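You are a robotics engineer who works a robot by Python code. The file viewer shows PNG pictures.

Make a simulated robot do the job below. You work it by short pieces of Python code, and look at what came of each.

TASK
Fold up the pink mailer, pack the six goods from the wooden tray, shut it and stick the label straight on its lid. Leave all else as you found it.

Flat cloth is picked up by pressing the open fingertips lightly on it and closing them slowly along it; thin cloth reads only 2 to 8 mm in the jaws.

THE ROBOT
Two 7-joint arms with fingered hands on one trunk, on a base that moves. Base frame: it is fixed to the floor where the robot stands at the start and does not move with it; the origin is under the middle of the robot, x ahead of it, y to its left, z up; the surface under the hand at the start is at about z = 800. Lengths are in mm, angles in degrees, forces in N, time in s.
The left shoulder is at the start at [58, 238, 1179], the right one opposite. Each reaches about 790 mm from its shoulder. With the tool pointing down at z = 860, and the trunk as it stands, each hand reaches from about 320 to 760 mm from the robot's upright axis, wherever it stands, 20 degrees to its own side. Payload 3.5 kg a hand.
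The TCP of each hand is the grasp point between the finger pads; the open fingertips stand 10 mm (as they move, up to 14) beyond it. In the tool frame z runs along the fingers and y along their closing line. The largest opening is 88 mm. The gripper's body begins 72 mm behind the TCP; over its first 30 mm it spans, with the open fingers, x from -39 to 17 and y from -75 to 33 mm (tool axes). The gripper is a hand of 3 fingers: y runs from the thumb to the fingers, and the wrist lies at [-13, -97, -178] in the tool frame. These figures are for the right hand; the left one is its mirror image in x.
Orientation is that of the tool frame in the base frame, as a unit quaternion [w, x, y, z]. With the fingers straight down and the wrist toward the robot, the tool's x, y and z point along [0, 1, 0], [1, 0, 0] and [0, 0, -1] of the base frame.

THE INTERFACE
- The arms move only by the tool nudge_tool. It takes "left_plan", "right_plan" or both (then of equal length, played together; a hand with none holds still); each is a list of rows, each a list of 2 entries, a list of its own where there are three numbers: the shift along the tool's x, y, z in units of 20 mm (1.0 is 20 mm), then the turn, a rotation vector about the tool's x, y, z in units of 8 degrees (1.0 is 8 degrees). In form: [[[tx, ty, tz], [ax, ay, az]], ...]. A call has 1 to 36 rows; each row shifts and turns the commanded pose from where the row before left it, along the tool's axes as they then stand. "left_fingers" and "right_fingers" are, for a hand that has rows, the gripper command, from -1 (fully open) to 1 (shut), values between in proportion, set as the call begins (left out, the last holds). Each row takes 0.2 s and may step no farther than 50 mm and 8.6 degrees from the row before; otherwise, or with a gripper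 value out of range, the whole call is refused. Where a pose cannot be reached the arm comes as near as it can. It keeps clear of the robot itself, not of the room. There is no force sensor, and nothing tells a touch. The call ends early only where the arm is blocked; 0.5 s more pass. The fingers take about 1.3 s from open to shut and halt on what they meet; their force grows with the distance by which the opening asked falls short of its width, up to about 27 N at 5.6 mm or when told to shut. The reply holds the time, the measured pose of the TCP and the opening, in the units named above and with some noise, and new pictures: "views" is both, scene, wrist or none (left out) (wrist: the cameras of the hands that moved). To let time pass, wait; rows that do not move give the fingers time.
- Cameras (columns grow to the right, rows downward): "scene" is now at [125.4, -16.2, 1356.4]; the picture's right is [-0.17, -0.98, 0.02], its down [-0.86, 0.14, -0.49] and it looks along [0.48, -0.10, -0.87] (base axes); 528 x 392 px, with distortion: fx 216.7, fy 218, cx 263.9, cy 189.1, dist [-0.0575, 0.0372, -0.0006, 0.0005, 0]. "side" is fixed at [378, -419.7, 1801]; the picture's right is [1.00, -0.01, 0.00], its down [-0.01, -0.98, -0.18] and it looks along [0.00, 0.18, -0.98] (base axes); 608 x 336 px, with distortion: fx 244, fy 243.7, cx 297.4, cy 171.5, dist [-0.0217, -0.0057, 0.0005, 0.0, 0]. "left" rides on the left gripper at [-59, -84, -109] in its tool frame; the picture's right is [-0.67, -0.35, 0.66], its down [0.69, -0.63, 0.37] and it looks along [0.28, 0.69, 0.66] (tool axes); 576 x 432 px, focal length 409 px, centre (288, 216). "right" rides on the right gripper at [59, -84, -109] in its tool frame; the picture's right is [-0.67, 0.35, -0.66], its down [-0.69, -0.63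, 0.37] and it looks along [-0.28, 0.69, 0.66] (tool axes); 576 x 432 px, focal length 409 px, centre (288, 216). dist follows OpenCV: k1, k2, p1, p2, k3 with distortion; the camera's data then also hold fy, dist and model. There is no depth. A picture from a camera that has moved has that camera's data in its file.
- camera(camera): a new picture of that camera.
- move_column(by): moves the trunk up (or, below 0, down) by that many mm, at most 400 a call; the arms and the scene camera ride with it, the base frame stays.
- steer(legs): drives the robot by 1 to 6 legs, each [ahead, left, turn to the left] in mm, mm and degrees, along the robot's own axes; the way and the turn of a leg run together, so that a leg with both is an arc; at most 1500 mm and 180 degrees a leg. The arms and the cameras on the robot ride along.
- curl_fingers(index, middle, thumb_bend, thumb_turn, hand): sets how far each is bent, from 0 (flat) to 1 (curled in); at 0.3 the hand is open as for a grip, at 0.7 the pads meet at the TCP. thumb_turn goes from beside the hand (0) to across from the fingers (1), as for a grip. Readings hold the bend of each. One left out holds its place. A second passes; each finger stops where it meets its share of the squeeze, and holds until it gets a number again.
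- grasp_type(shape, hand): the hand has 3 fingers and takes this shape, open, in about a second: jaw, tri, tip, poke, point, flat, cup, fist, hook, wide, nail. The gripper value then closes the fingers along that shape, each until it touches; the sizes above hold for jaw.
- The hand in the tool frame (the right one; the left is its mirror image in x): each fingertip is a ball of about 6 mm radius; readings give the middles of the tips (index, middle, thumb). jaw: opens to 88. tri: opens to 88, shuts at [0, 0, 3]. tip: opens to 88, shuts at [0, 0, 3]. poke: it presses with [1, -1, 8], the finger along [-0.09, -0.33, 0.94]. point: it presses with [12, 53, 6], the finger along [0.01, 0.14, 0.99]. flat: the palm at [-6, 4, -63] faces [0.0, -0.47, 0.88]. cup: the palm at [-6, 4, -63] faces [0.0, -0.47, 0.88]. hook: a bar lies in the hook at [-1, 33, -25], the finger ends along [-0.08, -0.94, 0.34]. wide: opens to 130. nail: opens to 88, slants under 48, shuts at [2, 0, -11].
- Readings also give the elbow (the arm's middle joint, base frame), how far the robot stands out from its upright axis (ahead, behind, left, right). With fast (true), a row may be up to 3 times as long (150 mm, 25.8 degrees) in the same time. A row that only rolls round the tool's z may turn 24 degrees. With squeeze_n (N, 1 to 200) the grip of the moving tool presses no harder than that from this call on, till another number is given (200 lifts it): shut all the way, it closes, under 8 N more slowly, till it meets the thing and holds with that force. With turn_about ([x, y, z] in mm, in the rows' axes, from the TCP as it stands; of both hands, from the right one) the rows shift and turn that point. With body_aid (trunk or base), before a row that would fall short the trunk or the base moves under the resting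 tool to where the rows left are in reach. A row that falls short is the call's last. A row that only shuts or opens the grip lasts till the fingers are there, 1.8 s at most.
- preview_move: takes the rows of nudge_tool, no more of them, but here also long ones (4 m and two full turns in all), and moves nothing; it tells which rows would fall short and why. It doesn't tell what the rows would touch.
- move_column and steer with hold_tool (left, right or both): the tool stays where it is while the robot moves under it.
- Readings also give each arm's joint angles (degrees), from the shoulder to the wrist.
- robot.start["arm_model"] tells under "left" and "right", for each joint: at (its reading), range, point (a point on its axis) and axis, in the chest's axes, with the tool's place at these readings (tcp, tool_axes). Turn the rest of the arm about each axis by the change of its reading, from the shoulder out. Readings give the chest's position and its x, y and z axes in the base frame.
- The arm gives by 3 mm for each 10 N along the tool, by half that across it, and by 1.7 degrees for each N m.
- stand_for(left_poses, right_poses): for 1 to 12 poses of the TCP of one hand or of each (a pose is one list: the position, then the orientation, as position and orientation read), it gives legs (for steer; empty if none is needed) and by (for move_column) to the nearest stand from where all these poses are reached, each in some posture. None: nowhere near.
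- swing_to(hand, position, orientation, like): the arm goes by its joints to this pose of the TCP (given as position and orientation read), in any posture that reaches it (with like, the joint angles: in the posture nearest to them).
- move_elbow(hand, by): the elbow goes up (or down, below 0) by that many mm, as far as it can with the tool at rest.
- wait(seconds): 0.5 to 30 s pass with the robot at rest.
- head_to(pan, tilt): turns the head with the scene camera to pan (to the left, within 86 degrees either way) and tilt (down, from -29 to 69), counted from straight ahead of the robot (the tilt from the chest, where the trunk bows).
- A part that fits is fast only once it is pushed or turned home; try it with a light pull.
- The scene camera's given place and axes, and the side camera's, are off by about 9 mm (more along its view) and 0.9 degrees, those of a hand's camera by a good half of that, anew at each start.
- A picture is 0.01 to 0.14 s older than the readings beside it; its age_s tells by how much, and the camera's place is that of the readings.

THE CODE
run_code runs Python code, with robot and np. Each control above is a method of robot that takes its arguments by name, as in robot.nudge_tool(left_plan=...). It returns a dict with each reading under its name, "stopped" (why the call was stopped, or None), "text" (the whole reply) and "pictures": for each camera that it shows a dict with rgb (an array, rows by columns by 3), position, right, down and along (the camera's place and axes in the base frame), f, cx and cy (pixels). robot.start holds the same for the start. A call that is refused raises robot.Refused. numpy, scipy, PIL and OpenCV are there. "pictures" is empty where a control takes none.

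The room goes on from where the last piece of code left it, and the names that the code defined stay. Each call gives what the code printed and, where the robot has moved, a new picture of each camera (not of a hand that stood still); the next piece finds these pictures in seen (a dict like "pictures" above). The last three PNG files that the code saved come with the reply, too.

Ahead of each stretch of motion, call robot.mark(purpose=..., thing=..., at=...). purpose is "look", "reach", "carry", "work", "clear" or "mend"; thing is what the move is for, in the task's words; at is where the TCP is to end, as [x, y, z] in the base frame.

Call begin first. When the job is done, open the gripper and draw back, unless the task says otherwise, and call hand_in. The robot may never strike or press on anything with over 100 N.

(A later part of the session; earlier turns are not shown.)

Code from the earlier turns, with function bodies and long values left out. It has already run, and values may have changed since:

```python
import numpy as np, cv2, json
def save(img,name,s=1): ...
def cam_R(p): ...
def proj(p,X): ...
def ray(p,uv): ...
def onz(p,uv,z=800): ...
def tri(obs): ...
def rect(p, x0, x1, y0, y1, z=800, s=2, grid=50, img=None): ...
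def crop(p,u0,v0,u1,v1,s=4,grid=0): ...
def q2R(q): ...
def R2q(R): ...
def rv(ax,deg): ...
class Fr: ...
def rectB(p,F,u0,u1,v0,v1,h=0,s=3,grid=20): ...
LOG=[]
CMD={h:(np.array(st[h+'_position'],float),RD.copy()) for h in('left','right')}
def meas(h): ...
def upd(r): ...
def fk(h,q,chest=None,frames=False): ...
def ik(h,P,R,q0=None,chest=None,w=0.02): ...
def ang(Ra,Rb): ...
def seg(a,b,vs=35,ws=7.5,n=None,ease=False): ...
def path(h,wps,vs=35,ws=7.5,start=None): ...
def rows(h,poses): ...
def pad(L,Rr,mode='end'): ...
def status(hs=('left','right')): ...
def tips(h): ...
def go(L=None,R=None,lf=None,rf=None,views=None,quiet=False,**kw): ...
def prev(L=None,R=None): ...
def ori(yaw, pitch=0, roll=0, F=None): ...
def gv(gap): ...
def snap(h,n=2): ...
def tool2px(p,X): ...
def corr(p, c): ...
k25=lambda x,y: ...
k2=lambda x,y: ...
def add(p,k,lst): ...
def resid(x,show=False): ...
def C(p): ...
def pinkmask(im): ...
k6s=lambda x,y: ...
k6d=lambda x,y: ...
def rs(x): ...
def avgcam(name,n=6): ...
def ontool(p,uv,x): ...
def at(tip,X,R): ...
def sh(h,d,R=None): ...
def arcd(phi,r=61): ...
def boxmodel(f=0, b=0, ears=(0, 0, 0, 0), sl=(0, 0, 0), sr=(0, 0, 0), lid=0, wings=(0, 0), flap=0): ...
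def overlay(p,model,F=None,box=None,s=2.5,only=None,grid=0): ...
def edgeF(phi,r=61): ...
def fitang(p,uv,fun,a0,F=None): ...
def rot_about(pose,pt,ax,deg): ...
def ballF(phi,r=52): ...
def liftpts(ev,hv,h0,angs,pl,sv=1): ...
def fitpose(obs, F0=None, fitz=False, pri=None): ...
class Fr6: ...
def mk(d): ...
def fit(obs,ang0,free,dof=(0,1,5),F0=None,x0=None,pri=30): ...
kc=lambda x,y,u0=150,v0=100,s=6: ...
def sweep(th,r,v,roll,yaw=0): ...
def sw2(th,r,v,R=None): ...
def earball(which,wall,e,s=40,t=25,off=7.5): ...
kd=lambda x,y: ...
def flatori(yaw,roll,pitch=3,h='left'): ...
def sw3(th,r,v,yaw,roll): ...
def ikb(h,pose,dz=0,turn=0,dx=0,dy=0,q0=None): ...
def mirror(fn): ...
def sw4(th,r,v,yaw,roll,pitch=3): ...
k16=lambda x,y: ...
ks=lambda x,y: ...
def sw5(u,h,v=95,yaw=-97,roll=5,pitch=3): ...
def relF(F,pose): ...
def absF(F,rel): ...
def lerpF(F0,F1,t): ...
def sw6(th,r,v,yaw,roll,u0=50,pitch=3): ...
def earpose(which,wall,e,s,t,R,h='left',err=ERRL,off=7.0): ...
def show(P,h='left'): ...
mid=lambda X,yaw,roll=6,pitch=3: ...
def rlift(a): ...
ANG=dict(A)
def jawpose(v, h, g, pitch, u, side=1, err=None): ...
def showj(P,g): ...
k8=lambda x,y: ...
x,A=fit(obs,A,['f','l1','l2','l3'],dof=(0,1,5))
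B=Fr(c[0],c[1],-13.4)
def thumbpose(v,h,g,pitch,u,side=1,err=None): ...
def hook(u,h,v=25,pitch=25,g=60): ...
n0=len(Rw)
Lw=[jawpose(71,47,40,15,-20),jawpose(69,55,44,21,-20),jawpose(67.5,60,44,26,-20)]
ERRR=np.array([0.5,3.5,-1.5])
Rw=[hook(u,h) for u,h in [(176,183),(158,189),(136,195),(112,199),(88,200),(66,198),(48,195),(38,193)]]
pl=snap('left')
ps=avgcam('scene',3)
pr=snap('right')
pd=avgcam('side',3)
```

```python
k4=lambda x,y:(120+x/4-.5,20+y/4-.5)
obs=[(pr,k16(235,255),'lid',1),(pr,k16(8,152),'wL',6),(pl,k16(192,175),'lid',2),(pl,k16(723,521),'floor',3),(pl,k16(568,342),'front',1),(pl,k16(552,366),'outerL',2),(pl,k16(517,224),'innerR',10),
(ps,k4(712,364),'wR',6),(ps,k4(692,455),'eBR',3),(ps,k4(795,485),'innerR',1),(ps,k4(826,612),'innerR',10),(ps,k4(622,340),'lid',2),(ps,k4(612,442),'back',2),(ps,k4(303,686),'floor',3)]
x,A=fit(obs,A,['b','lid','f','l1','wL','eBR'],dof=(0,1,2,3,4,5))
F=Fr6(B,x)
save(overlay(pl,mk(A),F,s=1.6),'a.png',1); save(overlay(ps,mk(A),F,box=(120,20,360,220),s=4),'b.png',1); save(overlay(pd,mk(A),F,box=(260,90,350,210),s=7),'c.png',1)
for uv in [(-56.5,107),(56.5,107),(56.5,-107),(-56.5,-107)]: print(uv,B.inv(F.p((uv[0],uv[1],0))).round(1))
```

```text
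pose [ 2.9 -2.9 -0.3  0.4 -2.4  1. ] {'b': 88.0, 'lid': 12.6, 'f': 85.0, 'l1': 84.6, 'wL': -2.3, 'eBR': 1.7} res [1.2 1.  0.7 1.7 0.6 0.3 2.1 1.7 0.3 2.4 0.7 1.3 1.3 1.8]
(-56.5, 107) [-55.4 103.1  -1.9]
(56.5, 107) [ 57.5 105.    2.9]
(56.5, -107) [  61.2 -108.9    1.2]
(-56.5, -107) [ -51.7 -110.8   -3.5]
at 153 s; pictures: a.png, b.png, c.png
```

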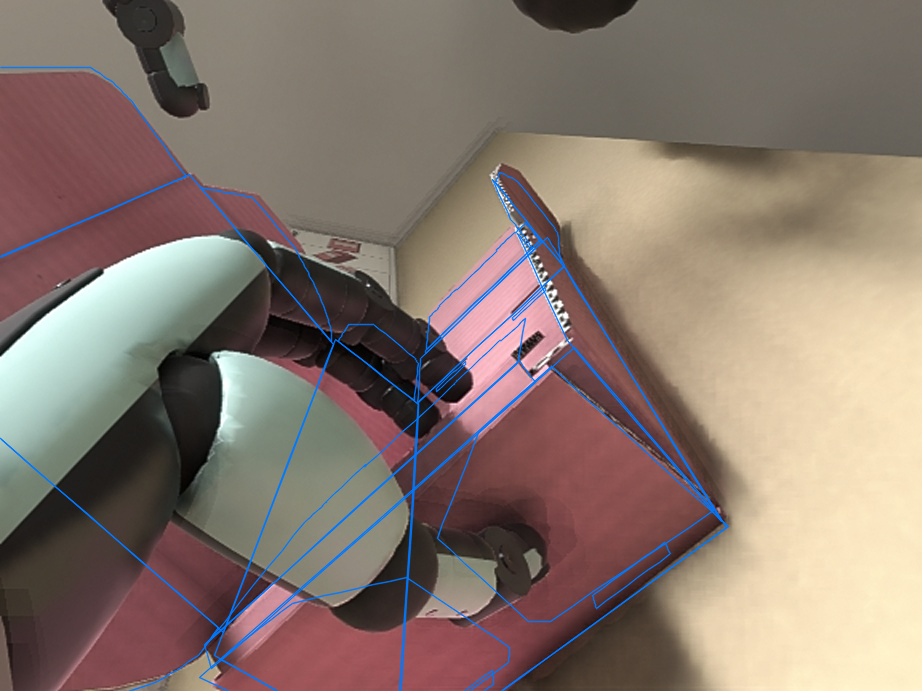

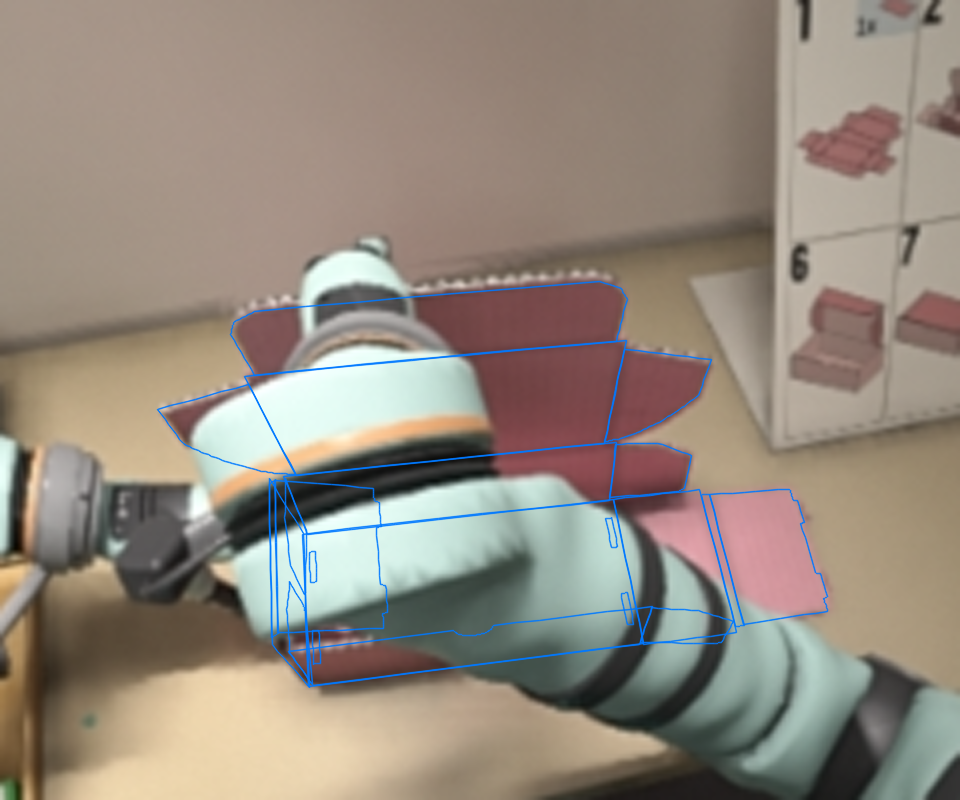

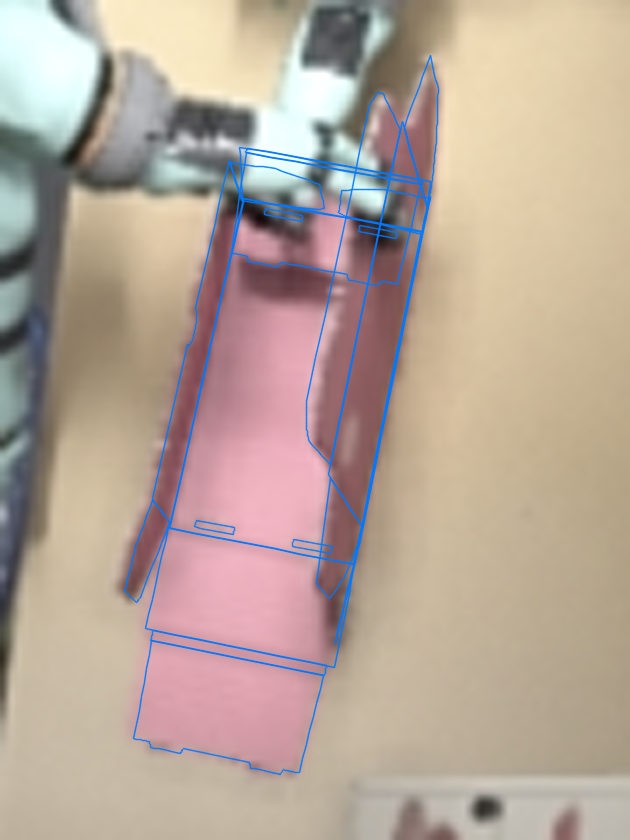

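```python
c=B.p((2.5,-2.9,0)); B=Fr(c[0],c[1],B.th+1.0); ANG=dict(A); status(['left'])
ERRL=np.array([0,1.6,2.0])
g=28
Lw=[jawpose(70,52,40,21,-22),jawpose(74,43,32,15,-22),jawpose(77.5,37.5,g,10.5,-22)]
showj(Lw,g)
robot.mark(purpose='work',thing='left inner wall of the pink mailer (roll in and press home)',at=list(map(float,B.p((-22,104,28)))))
r=go(Lw,lf=gv(g))
pl=snap('left'); ps=avgcam('scene',3); pr=snap('right')
A.update(l1=88,l2=75,l3=75)
save(overlay(pl,mk(A),s=1.6),'a.png',1); save(overlay(pr,mk(A),s=1.6),'c.png',1)
```

```text
left B [-21.9  96.4  50.9] err [0.2 1.6 2.3] aerr [-0.1  0.1  0.3] gap 42.0 bend [0.5, 0.51, 0.5, 1.0] q [30.3, 24.3, -10.0, 101.8, 116.4, -99.5, -26.4] elb [232.0, 299.9, 869.4]
   tips(B) [[-26.9, 69.6, 60.2], [-13.5, 70.2, 60.5], [-21.5, 116.9, 39.6]] tool [[-4.7, 28.2, 3.5], [8.7, 27.7, 2.8], [0.1, -23.4, 1.1]]
[[-24.0, 74.0, 48.0], [-24.0, 111.0, 34.0]]
[[-24.0, 74.0, 40.0], [-24.0, 113.0, 31.0]]
[[-24.0, 76.0, 36.0], [-24.0, 115.0, 29.0]]
t 154.4
left B [-25.7  95.2  42.6] err [-1.7 -0.5  7.7] aerr [-0.9 -0.1  0.2] gap 37.0 bend [0.51, 0.5, 0.56, 1.0] q [35.0, 27.4, -17.1, 105.6, 107.2, -103.1, -14.4] elb [254.4, 301.4, 890.3]
   tips(B) [[-30.5, 69.2, 45.2], [-15.0, 67.9, 45.0], [-25.5, 115.4, 36.1]] tool [[-4.9, 25.9, 2.6], [10.6, 27.2, 3.1], [0.2, -21.1, 2.4]]
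at 154 s; pictures: scene, left, side, a.png, c.png
```

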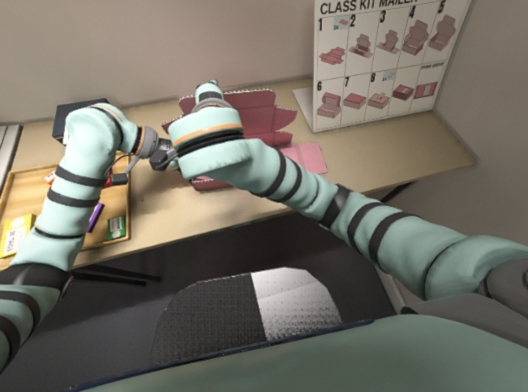

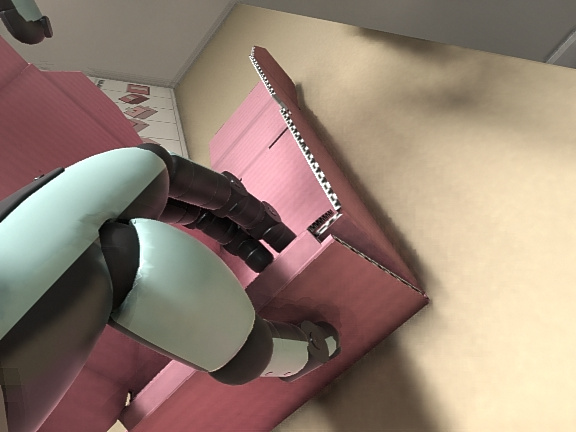

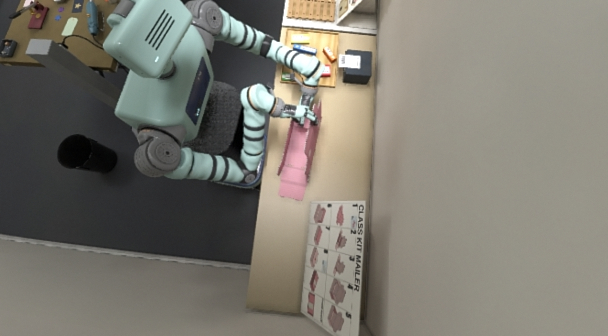

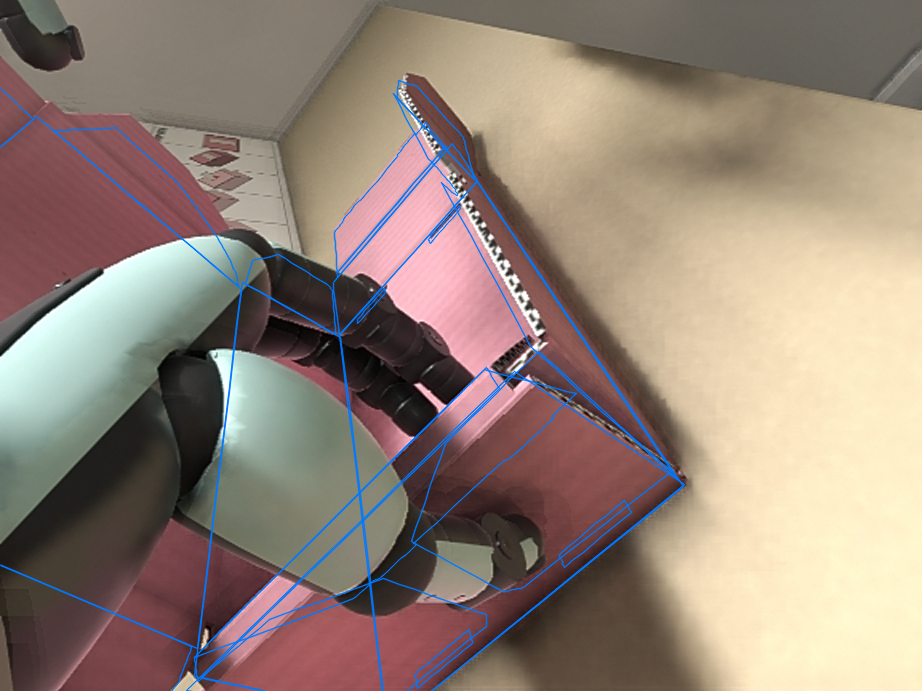

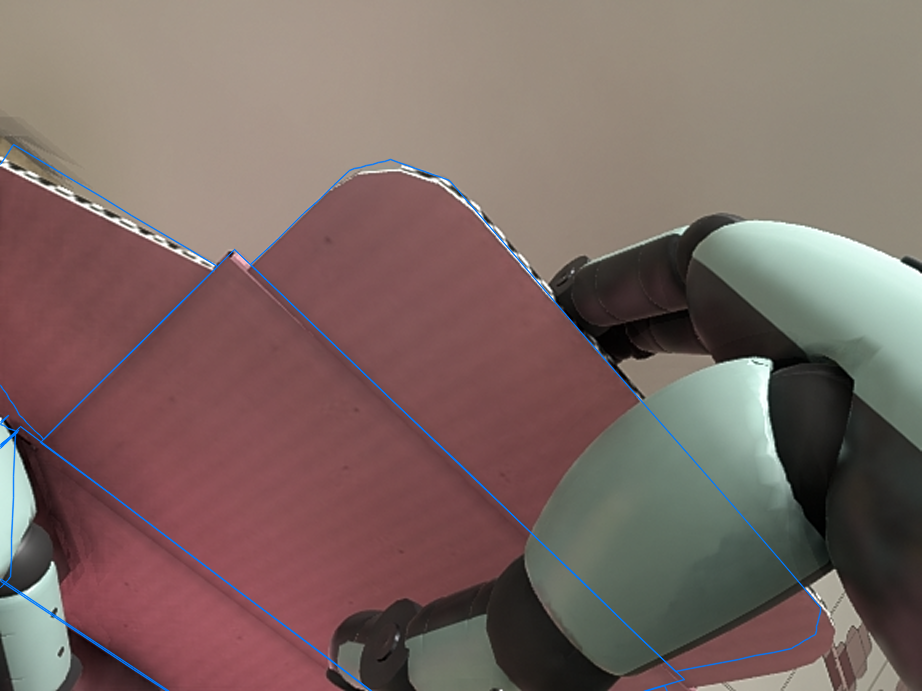

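```python
pl=snap('left',6); pd=avgcam('side',10)
save(crop(pl,290,190,370,260,12,10),'a.png',1); save(crop(pl,100,370,180,432,11,10),'b.png',1)
A.update(l1=86,l2=65,l3=67)
save(np.hstack([crop(pd,280,95,345,145,9,10),overlay(pd,mk(A),box=(280,95,345,145),s=9,only=['eBL','innerL','back','outerL','eFL'])]),'c.png',1)
```

```text
at 154 s; pictures: a.png, b.png, c.png
```

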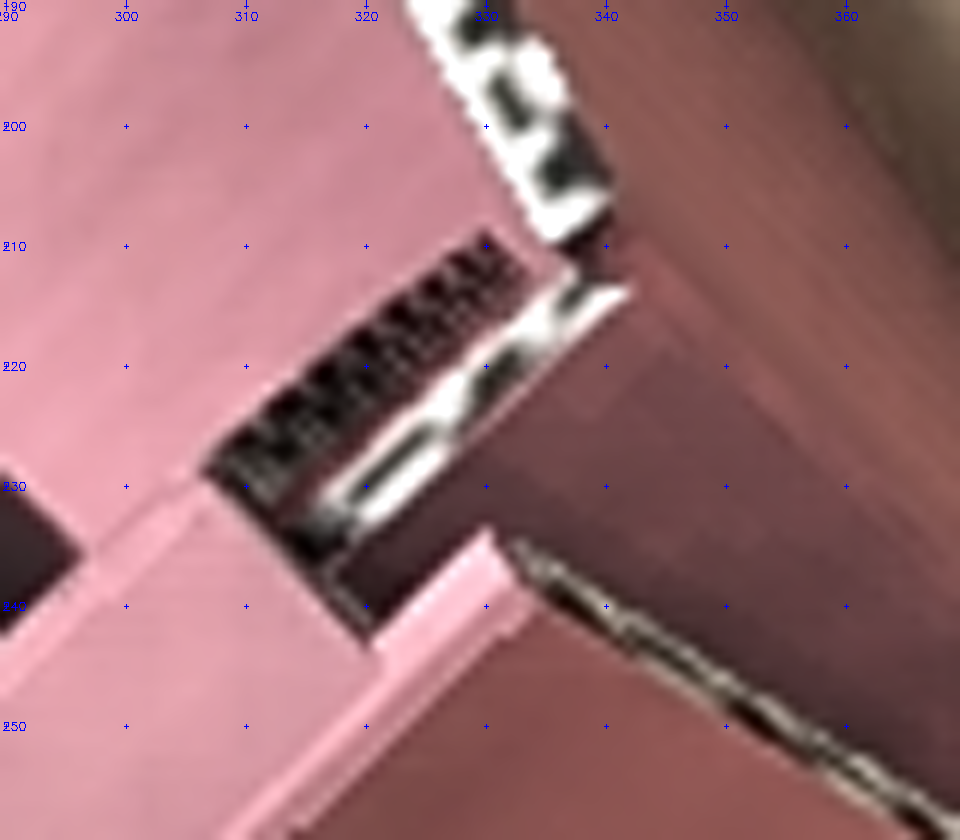

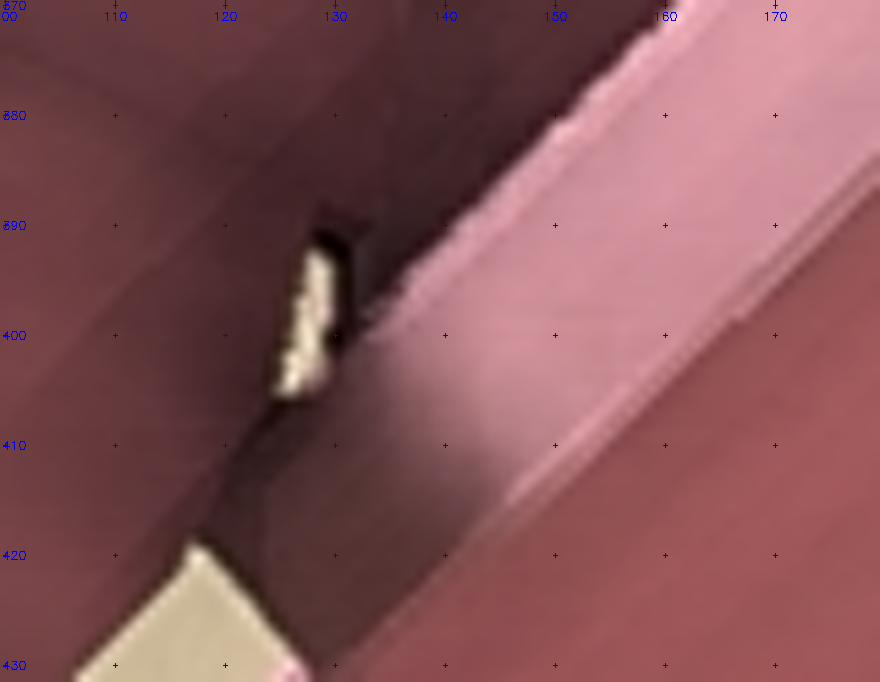

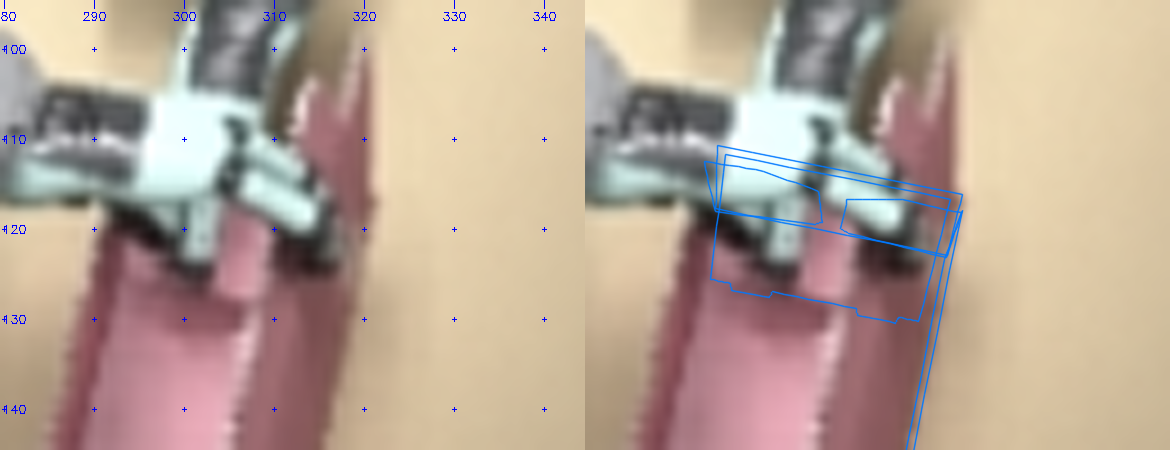

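```python
obs=[(pl,(331.5,237),'outerL',2),(pl,(320.5,243.5),'stripL',3),(pl,(307.5,229.5),'stripL',2),(pl,(331,210.5),'innerL',10),(pl,k16(686,479),'floor',3),(pl,(338,208),'front',1),(pl,(339.5,213),'eFL',5),(pl,(132,400),'stripL',1),(pl,k16(405,80),'eFR',4),(pl,k16(421,128),'innerR',10)]
obs.pop(8)
x,A2=fit(obs,A,['f','l1','l2','l3'],dof=(0,1,2,5))
F=Fr6(B,x); m=mk(A2)
print(m['stripL'].round(1),m['innerL'][[0,1]].round(1),m['eFL'].round(1))
print(F.inv(B.p(tips('left'))).round(1))
save(overlay(pl,m,F,box=(290,190,370,260),s=12,only=['stripL','innerL','outerL','eFL','front']),'a.png',1)
for l in LOG[-8:]: print(l['time'],l['left_finger_gap'],l['left_bend'],l['left_fingertips'])
print(LOG[-1].keys()); print(r['text'][-900:])
```

```text
pose [ 0.8 -7.4 -6.1  0.   0.   0.2] {'f': 83.8, 'l1': 85.1, 'l2': 62.5, 'l3': 69.1} res [1.8 0.2 0.8 0.3 1.9 1.  1.2 2.1 1.9]
[[ 52.5 112.5  63.2]
 [ 52.5 107.5  66.4]
 [-52.5 107.5  66.4]
 [-52.5 112.5  63.2]] [[ 52.  107.8  66.4]
 [ 49.6  60.5  31.2]] [[-56.9 104.2   4.5]
 [ -8.7 105.9   9.7]
 [ -5.1 106.   13.6]
 [ -8.8 106.   47.9]
 [-35.1 105.2  60.2]
 [-62.8 104.2  59.2]]
[[-31.   76.8  51.3]
 [-15.5  75.4  51.1]
 [-25.9 122.9  42.2]]
141.7 40.0 [0.52, 0.51, 0.52, 1.0] [[-5.6, 25.7, 3.7], [9.0, 26.7, 2.9], [-0.6, -25.6, 1.4]]
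142.7 47.3 [0.48, 0.48, 0.5, 1.0] [[-5.1, 29.6, 4.1], [9.3, 29.8, 3.0], [-0.3, -29.4, 2.2]]
144.4 39.3 [0.52, 0.5, 0.52, 1.0] [[-4.9, 26.1, 2.8], [8.2, 28.6, 3.3], [-0.2, -23.9, 2.6]]
145.3 40.2 [0.51, 0.49, 0.54, 1.0] [[-4.5, 27.3, 2.4], [8.7, 28.5, 3.1], [0.2, -21.2, 2.1]]
148.4 40.8 [0.51, 0.49, 0.54, 1.0] [[-5.1, 27.0, 3.4], [8.7, 30.5, 2.9], [0.2, -21.2, 2.1]]
151.1 43.4 [0.49, 0.48, 0.53, 1.0] [[-4.0, 29.1, 2.3], [9.4, 31.6, 3.3], [-0.4, -24.3, 2.7]]
153.2 42.0 [0.5, 0.51, 0.5, 1.0] [[-4.7, 28.2, 3.5], [8.7, 27.7, 2.8], [0.1, -23.4, 1.1]]
154.4 37.0 [0.51, 0.5, 0.56, 1.0] [[-4.9, 25.9, 2.6], [10.6, 27.2, 3.1], [0.2, -21.1, 2.4]]
dict_keys(['stopped', 'text', 'time', 'left_position', 'left_orientation', 'left_finger_gap', 'left_shape', 'left_bend', 'left_fingertips', 'left_joint angles', 'left_elbow', 'right_position', 'right_orientation', 'right_finger_gap', 'right_shape', 'right_bend', 'right_fingertips', 'right_joint angles', 'right_elbow', 'trunk travel left (down, up)', 'robot x, y, heading', 'stands out', 'chest position', 'chest axes', 'head pan, tilt', 'pictures', 'arm_model', "left joints allow a turn about the tool's z of", "right joints allow a turn about the tool's z of", 'left hand out of reach, approached as far as the arm can'])
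bend: [0.51, 0.5, 0.56, 1.0]
left_fingertips: [[-4.9, 25.9, 2.6], [10.6, 27.2, 3.1], [0.2, -21.1, 2.4]]
left_joint angles: [35.0, 27.4, -17.1, 105.6, 107.2, -103.1, -14.4]
left_elbow: [254.4, 301.4, 890.3]
right_position: [420.9, -79.1, 982.2]
right_orientation: [0.171, 0.764, 0.608, 0.132]
right_finger_gap: 60.4
right_shape: jaw
right_bend: [0.43, 0.43, 0.42, 0.99]
right_fingertips: [[4.8, 35.6, 3.5], [-9.0, 36.1, 2.8], [0.1, -37.1, 2.5]]
right_joint angles: [50.6, 2.9, -42.0, 122.8, 34.3, -144.4, 102.0]
right_elbow: [192.2, -247.8, 902.9]
left joints allow a turn about the tool's z of: [110.0, -90.0]
trunk travel left (down, up): [-203.0, 251.0]
robot x, y, heading: [-40.4, 7.1, -11.7]
stands out: [513.0, 242.0, 422.0, 304.0]
chest position: [-17.2, -0.5, 1125.3]
chest axes: [[0.9652, -0.2008, -0.1678], [0.2036, 0.9791, -0.0003], [0.1643, -0.0339, 0.9858]]
head pan, tilt: [-10.1, 54.1]
at 154 s; pictures: a.png
```

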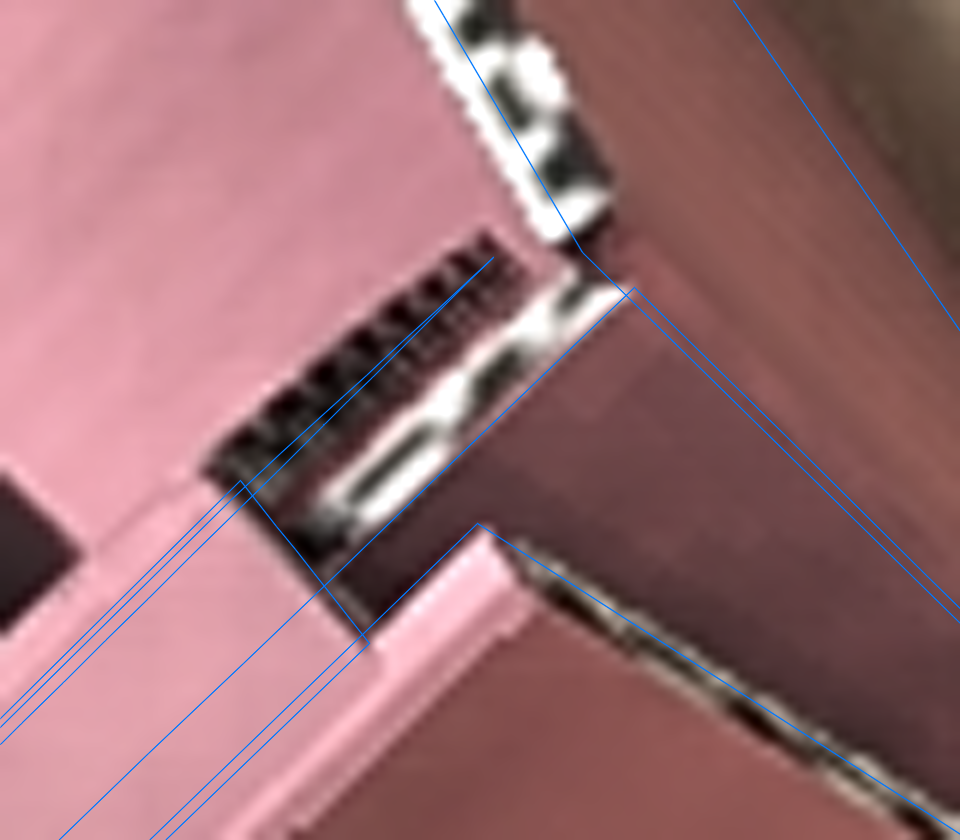

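```python
ERRL=np.array([-0.5,1.5,2.0])
g=39
Lw=[jawpose(68.5,50,g,12,-23),jawpose(64,52,g,13,-23),jawpose(60.5,52,g,13,-23)]
showj(Lw,g)
robot.mark(purpose='mend',thing='left outer wall of the pink mailer (leans out): push it in against the ears',at=list(map(float,Lw[-1][0])))
r=go(Lw,lf=gv(g))
pl=snap('left',4); ps=avgcam('scene',3)
A.update(l1=90,l2=60,l3=60)
save(overlay(pl,mk(A),s=1.6),'a.png',1); save(crop(pl,290,190,370,260,12,10),'b.png',1)
```

```text
[[-25.0, 67.0, 48.0], [-25.0, 117.0, 38.0]]
[[-25.0, 62.0, 50.0], [-24.0, 112.0, 39.0]]
[[-25.0, 59.0, 50.0], [-24.0, 108.0, 39.0]]
t 155.5
left B [-24.1  86.2  49. ] err [0.4 2.2 1.7] aerr [-0.2  0.1  0.1] gap 39.5 bend [0.51, 0.51, 0.53, 1.0] q [35.7, 26.6, -17.3, 105.6, 107.5, -102.2, -13.9] elb [258.0, 295.9, 889.3]
   tips(B) [[-28.7, 58.7, 52.7], [-14.1, 59.8, 52.4], [-25.3, 109.1, 39.6]] tool [[-4.7, 27.6, 2.7], [10.0, 26.5, 2.7], [-1.1, -24.5, 3.9]]
at 156 s; pictures: scene, left, side, a.png, b.png
```

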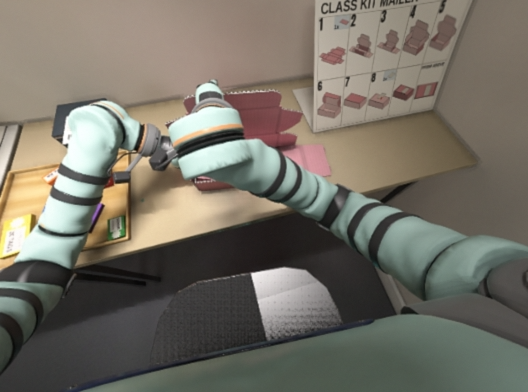

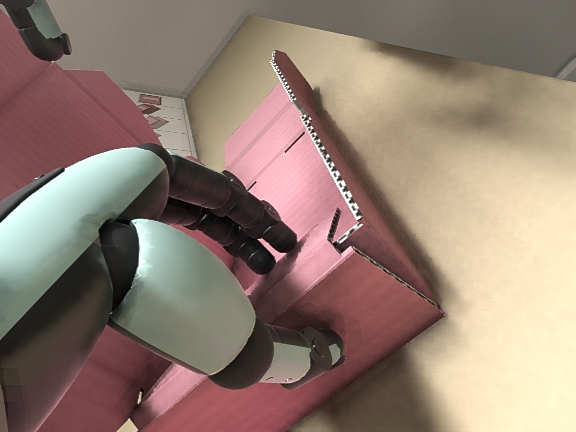

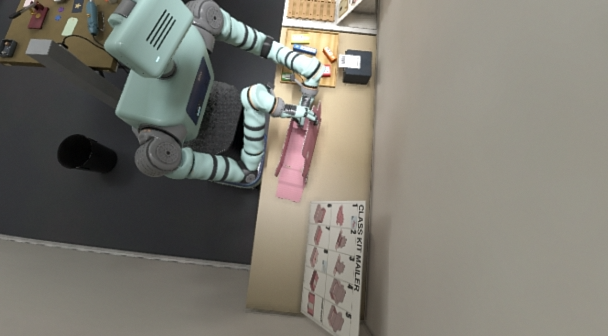

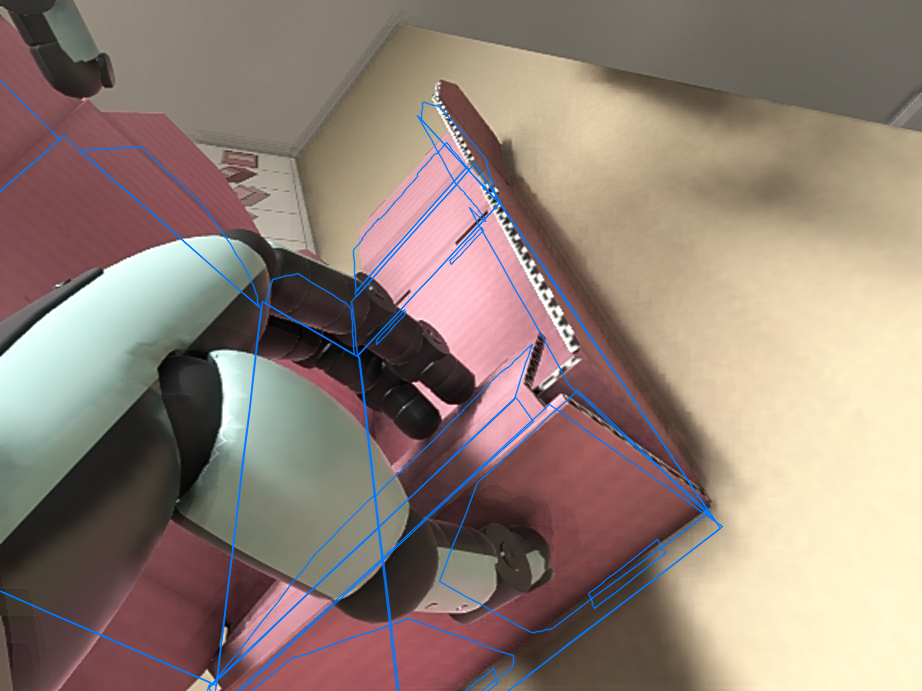

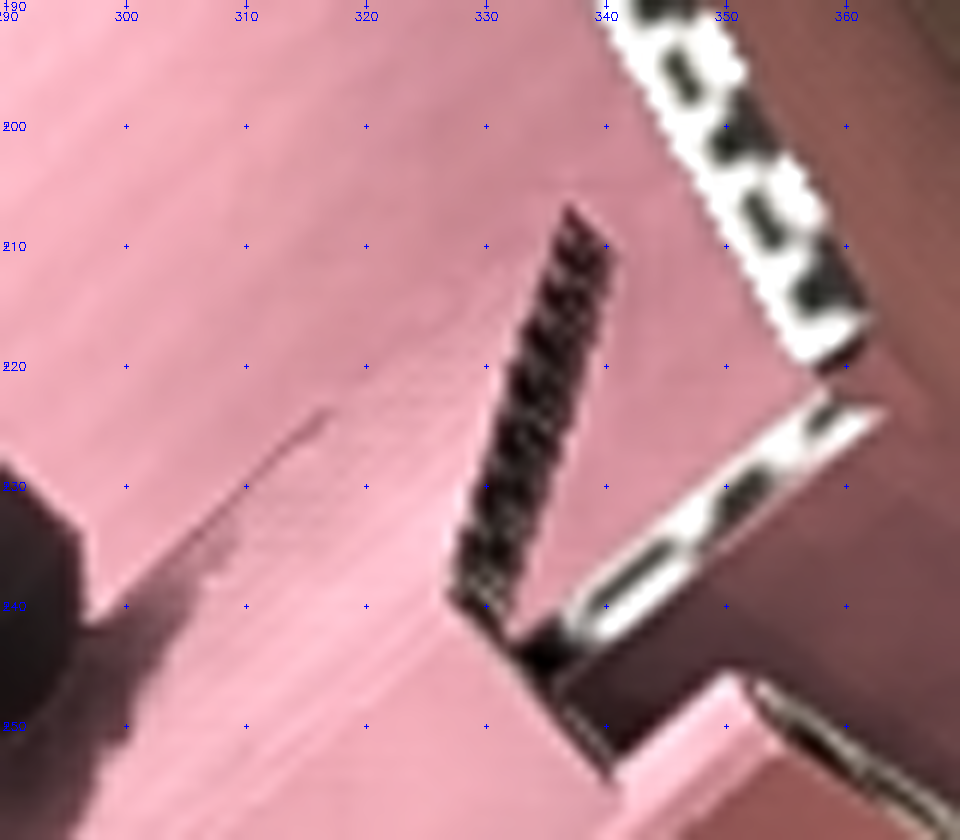

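```python
save(crop(pl,410,285,470,335,14,10),'a.png',1)
q=C(pl); print(B.inv(q['position']).round(1))
def onh(p,uv,h): return B.inv(np.array(onz(C(p),uv,800+h)).reshape(-1))
for n,uv,h in [('floor corner',(444,315),0),('wall top corner in',(357,220),61.8),('wall top corner out',(362,216),61.8),('ear top outer hinge',(363,223.5),59.3),('ear top outer far',(339,243),59.5),('ear top inner far',(336.5,240.5),59.5),('outer top inner',(351,245.5),63.6),('outer top outer',(355,252),63.6),('strip H2',(341,254.5),64),('strip H3 top',(327,239),68)]:
    print(n,[onh(pl,uv,h+d).round(1).tolist() for d in(-2,0,2)])
```

```text
[-88.2 198.8 141. ]
floor corner [[-57.1, 98.7, -2.0], [-57.5, 100.1, 0.0], [-57.9, 101.5, 2.0]]
wall top corner in [[-64.8, 95.6, 59.8], [-65.4, 98.2, 61.8], [-66.0, 100.7, 63.8]]
wall top corner out [[-66.9, 95.9, 59.8], [-67.4, 98.4, 61.8], [-67.9, 101.0, 63.8]]
ear top outer hinge [[-65.2, 95.9, 57.3], [-65.7, 98.4, 59.3], [-66.3, 100.8, 61.3]]
ear top outer far [[-54.8, 95.1, 57.5], [-55.6, 97.6, 59.5], [-56.4, 100.0, 61.5]]
ear top inner far [[-54.4, 93.2, 57.5], [-55.2, 95.7, 59.5], [-56.0, 98.3, 61.5]]
outer top inner [[-59.6, 105.0, 61.6], [-60.3, 107.3, 63.6], [-61.0, 109.7, 65.6]]
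outer top outer [[-59.7, 108.4, 61.6], [-60.4, 110.7, 63.6], [-61.1, 112.9, 65.6]]
strip H2 [[-55.5, 105.4, 62.0], [-56.3, 107.7, 64.0], [-57.1, 110.1, 66.0]]
strip H3 top [[-55.2, 100.2, 66.0], [-56.1, 102.8, 68.0], [-57.0, 105.4, 70.0]]
at 156 s; pictures: a.png
```

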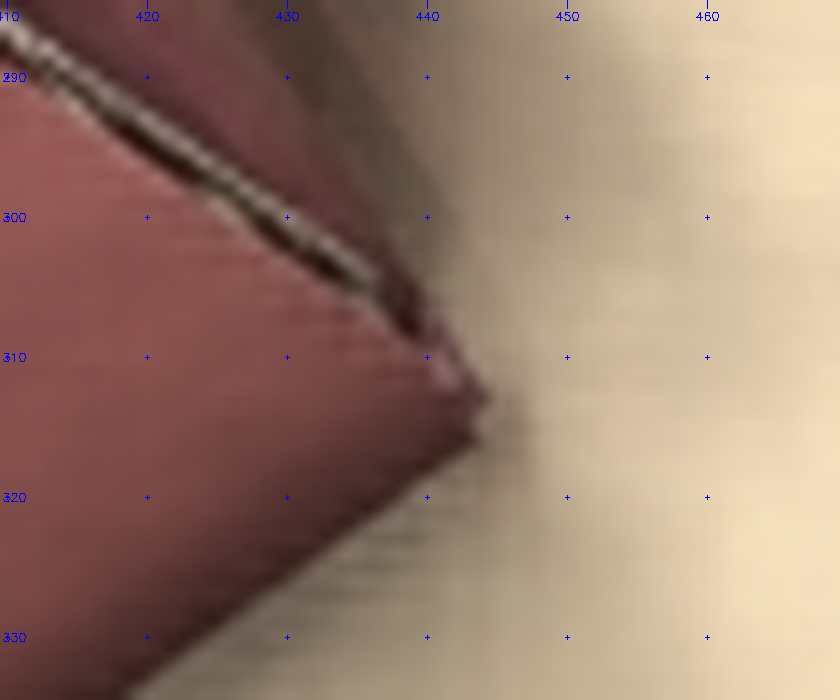

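```python
tg=(B.p(np.array((52,26,192))-ERRR),ori(-2,15))
Rw=seg(CMD['right'],tg,n=5)+[tg]
robot.mark(purpose='work',thing='flap of the pink mailer (pinch it to steady the box)',at=list(map(float,tg[0])))
go(R=Rw,rf=1)
robot.mark(purpose='work',thing='left outer wall of the pink mailer (push in against the ears)',at=list(map(float,B.p((-24,78,49)))))
Lw=[jawpose(57,51.5,39,11,-23),jawpose(54,51,39,9,-23),jawpose(52,51,39,9,-23)]
go(Lw)
pl=snap('left',4); ps=avgcam('scene',3); pr=snap('right'); status(['right'])
save(overlay(pl,mk(A),Fr6(B,[0,-7,0,0,0,-2]),s=1.6),'a.png',1); save(crop(pl,300,190,380,260,12,10),'b.png',1)
```

```text
t 157.2
right B [ 51.7  26.7 192.8] err [ 0.2  4.2 -0.7] aerr [-0.1  0.1  0.2] gap 35.8 bend [0.36, 0.65, 0.53, 1.0] q [57.2, -0.6, -28.6, 110.9, 44.5, -145.2, 97.2] elb [220.6, -230.1, 929.4]
   tips(B) [[93.7, 30.6, 199.7], [63.5, 17.3, 192.0], [33.3, 27.8, 185.3]] tool [[5.2, 42.2, 4.1], [-9.0, 11.4, 3.9], [0.6, -19.8, 2.5]]
t 158.3
left B [-24.   78.3  50.2] err [0.5 2.7 2.1] aerr [-0.1 -0.2  0.1] gap 35.5 bend [0.52, 0.53, 0.56, 1.0] q [38.2, 26.9, -20.5, 106.4, 105.0, -103.2, -9.7] elb [268.3, 290.1, 893.6]
   tips(B) [[-29.6, 52.7, 51.3], [-13.9, 53.2, 50.8], [-23.3, 99.9, 43.5]] tool [[-5.6, 25.5, 3.0], [10.1, 24.9, 3.4], [0.7, -22.4, 3.2]]
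right B [ 51.9  26.4 192.8] err [ 0.4  3.9 -0.7] aerr [-0.1  0.1  0.3] gap 22.6 bend [0.34, 0.71, 0.68, 1.0] q [57.2, -0.5, -28.6, 110.9, 44.5, -145.2, 97.1] elb [219.9, -228.1, 931.7]
   tips(B) [[96.7, 29.8, 200.7], [55.3, 17.1, 189.9], [44.0, 27.3, 188.6]] tool [[4.7, 45.2, 3.9], [-9.2, 2.8, 3.8], [0.7, -8.7, 2.0]]
at 159 s; pictures: scene, right, left, side, a.png, b.png
```

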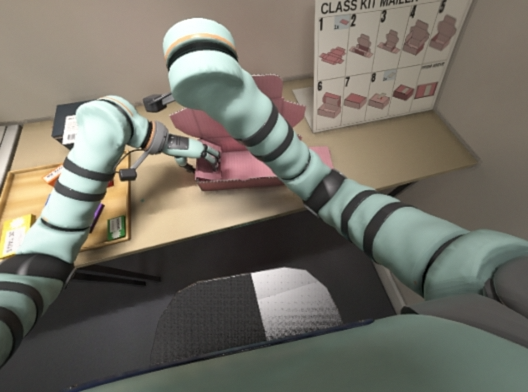

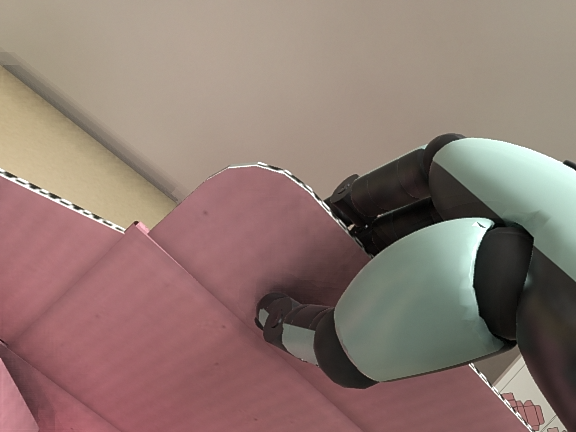

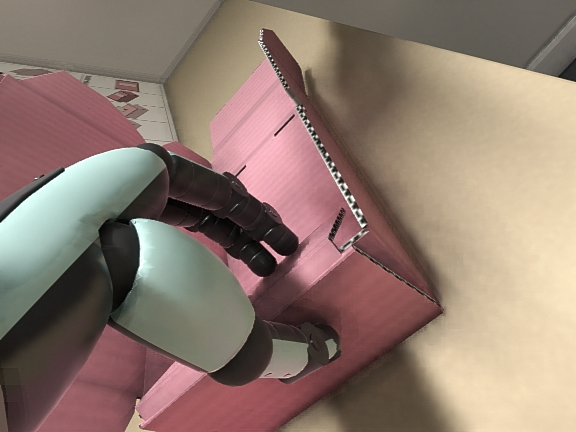

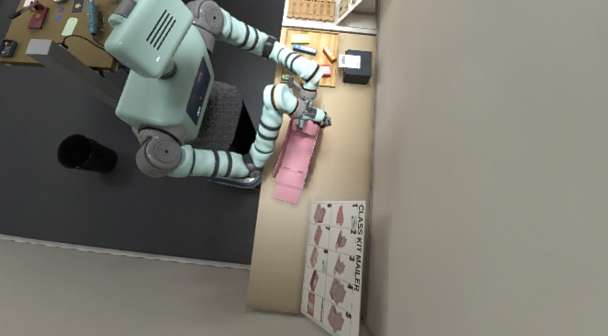

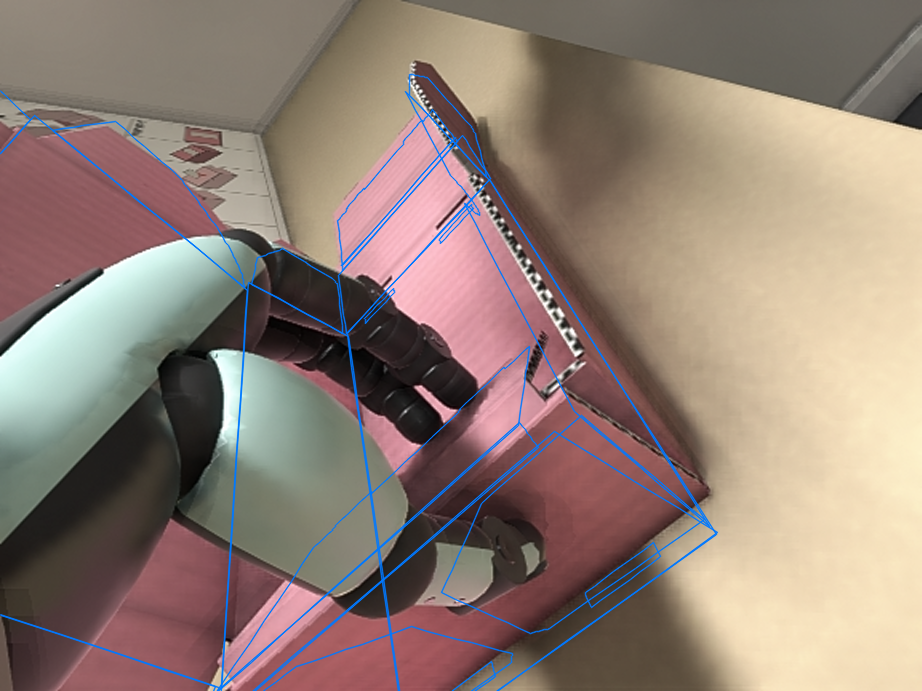

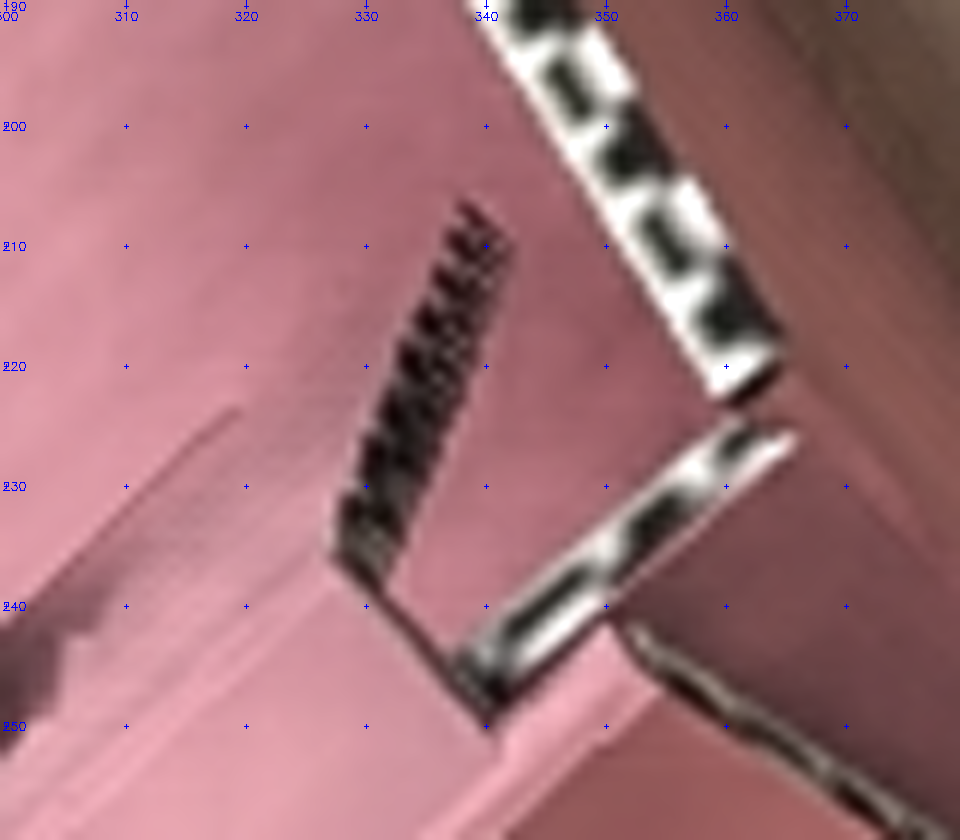

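```python
for n,uv,h in [('floor corner',k16(709,492),0),('wall top corner in',(359.5,222.5),61.8),('ear top outer hinge',(366,226),59.3),('ear top outer far',(343,246),59.5),('outer top inner',(350,241.5),63.6),('outer top outer',(354.5,247),63.6),('strip H2',(340.5,250.5),64),('strip H3 top',(327.5,236),68)]:
    print(n,onh(pl,uv,h).round(1))
print(pr['tips'])
obs=[(pl,k16(709,492),'floor',3),(pl,(362,221),'front',1),(pl,k16(417,119),'innerR',10),(pl,k16(437,226),'slot-1-1',(0,3)),(pl,k16(466,197),'slot-1-1',(1,2)),(pr,(137,222),'lid',1),(pr,(2,343),'lid',0),(pl,k16(112,124),'wR',6)]
x,A2=fit(obs,A,['f','b','lid'],dof=(0,1,2,3,4,5),x0=[0,-13,0,0,0,-3])
F=Fr6(B,x)
for uv in [(-56.5,107),(56.5,107),(56.5,-107),(-56.5,-107)]: print(uv,B.inv(F.p((uv[0],uv[1],0))).round(1))
print(F.inv(B.p(tips('left'))).round(1))
A2.update(l1=87,l2=60,l3=60)
save(overlay(pl,mk(A2),F,s=1.6),'a.png',1);save(overlay(pr,mk(A2),F,s=1.6),'b.png',1);save(overlay(ps,mk(A2),F,box=(120,20,360,220),s=4),'c.png',1)
```

```text
floor corner [-57.1  91.7   0. ]
wall top corner in [-64.1  89.2  61.8]
ear top outer hinge [-64.5  89.8  59.3]
ear top outer far [-54.5  89.5  59.5]
outer top inner [-58.7  94.5  63.6]
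outer top outer [-59.1  97.6  63.6]
strip H2 [-54.7  94.9  64. ]
strip H3 top [-54.7  90.4  68. ]
[[ 4.7 45.2  3.9]
 [-9.2  2.8  3.8]
 [ 0.7 -8.7  2. ]]
pose [ -2.5 -16.8   2.3   0.3  -3.5  -1.1] {'f': 85.8, 'b': 87.1, 'lid': -0.4} res [0.6 0.1 4.2 1.1 0.7 0.6 0.7 4.8]
(-56.5, 107) [-56.8  91.3  -0.5]
(56.5, 107) [56.  89.1  6.3]
(56.5, -107) [  51.9 -124.9    5.1]
(-56.5, -107) [ -60.9 -122.7   -1.8]
[[-25.4  69.2  50.2]
 [ -9.8  70.1  48.8]
 [-20.6 116.6  41.9]]
at 159 s; pictures: a.png, b.png, c.png
```

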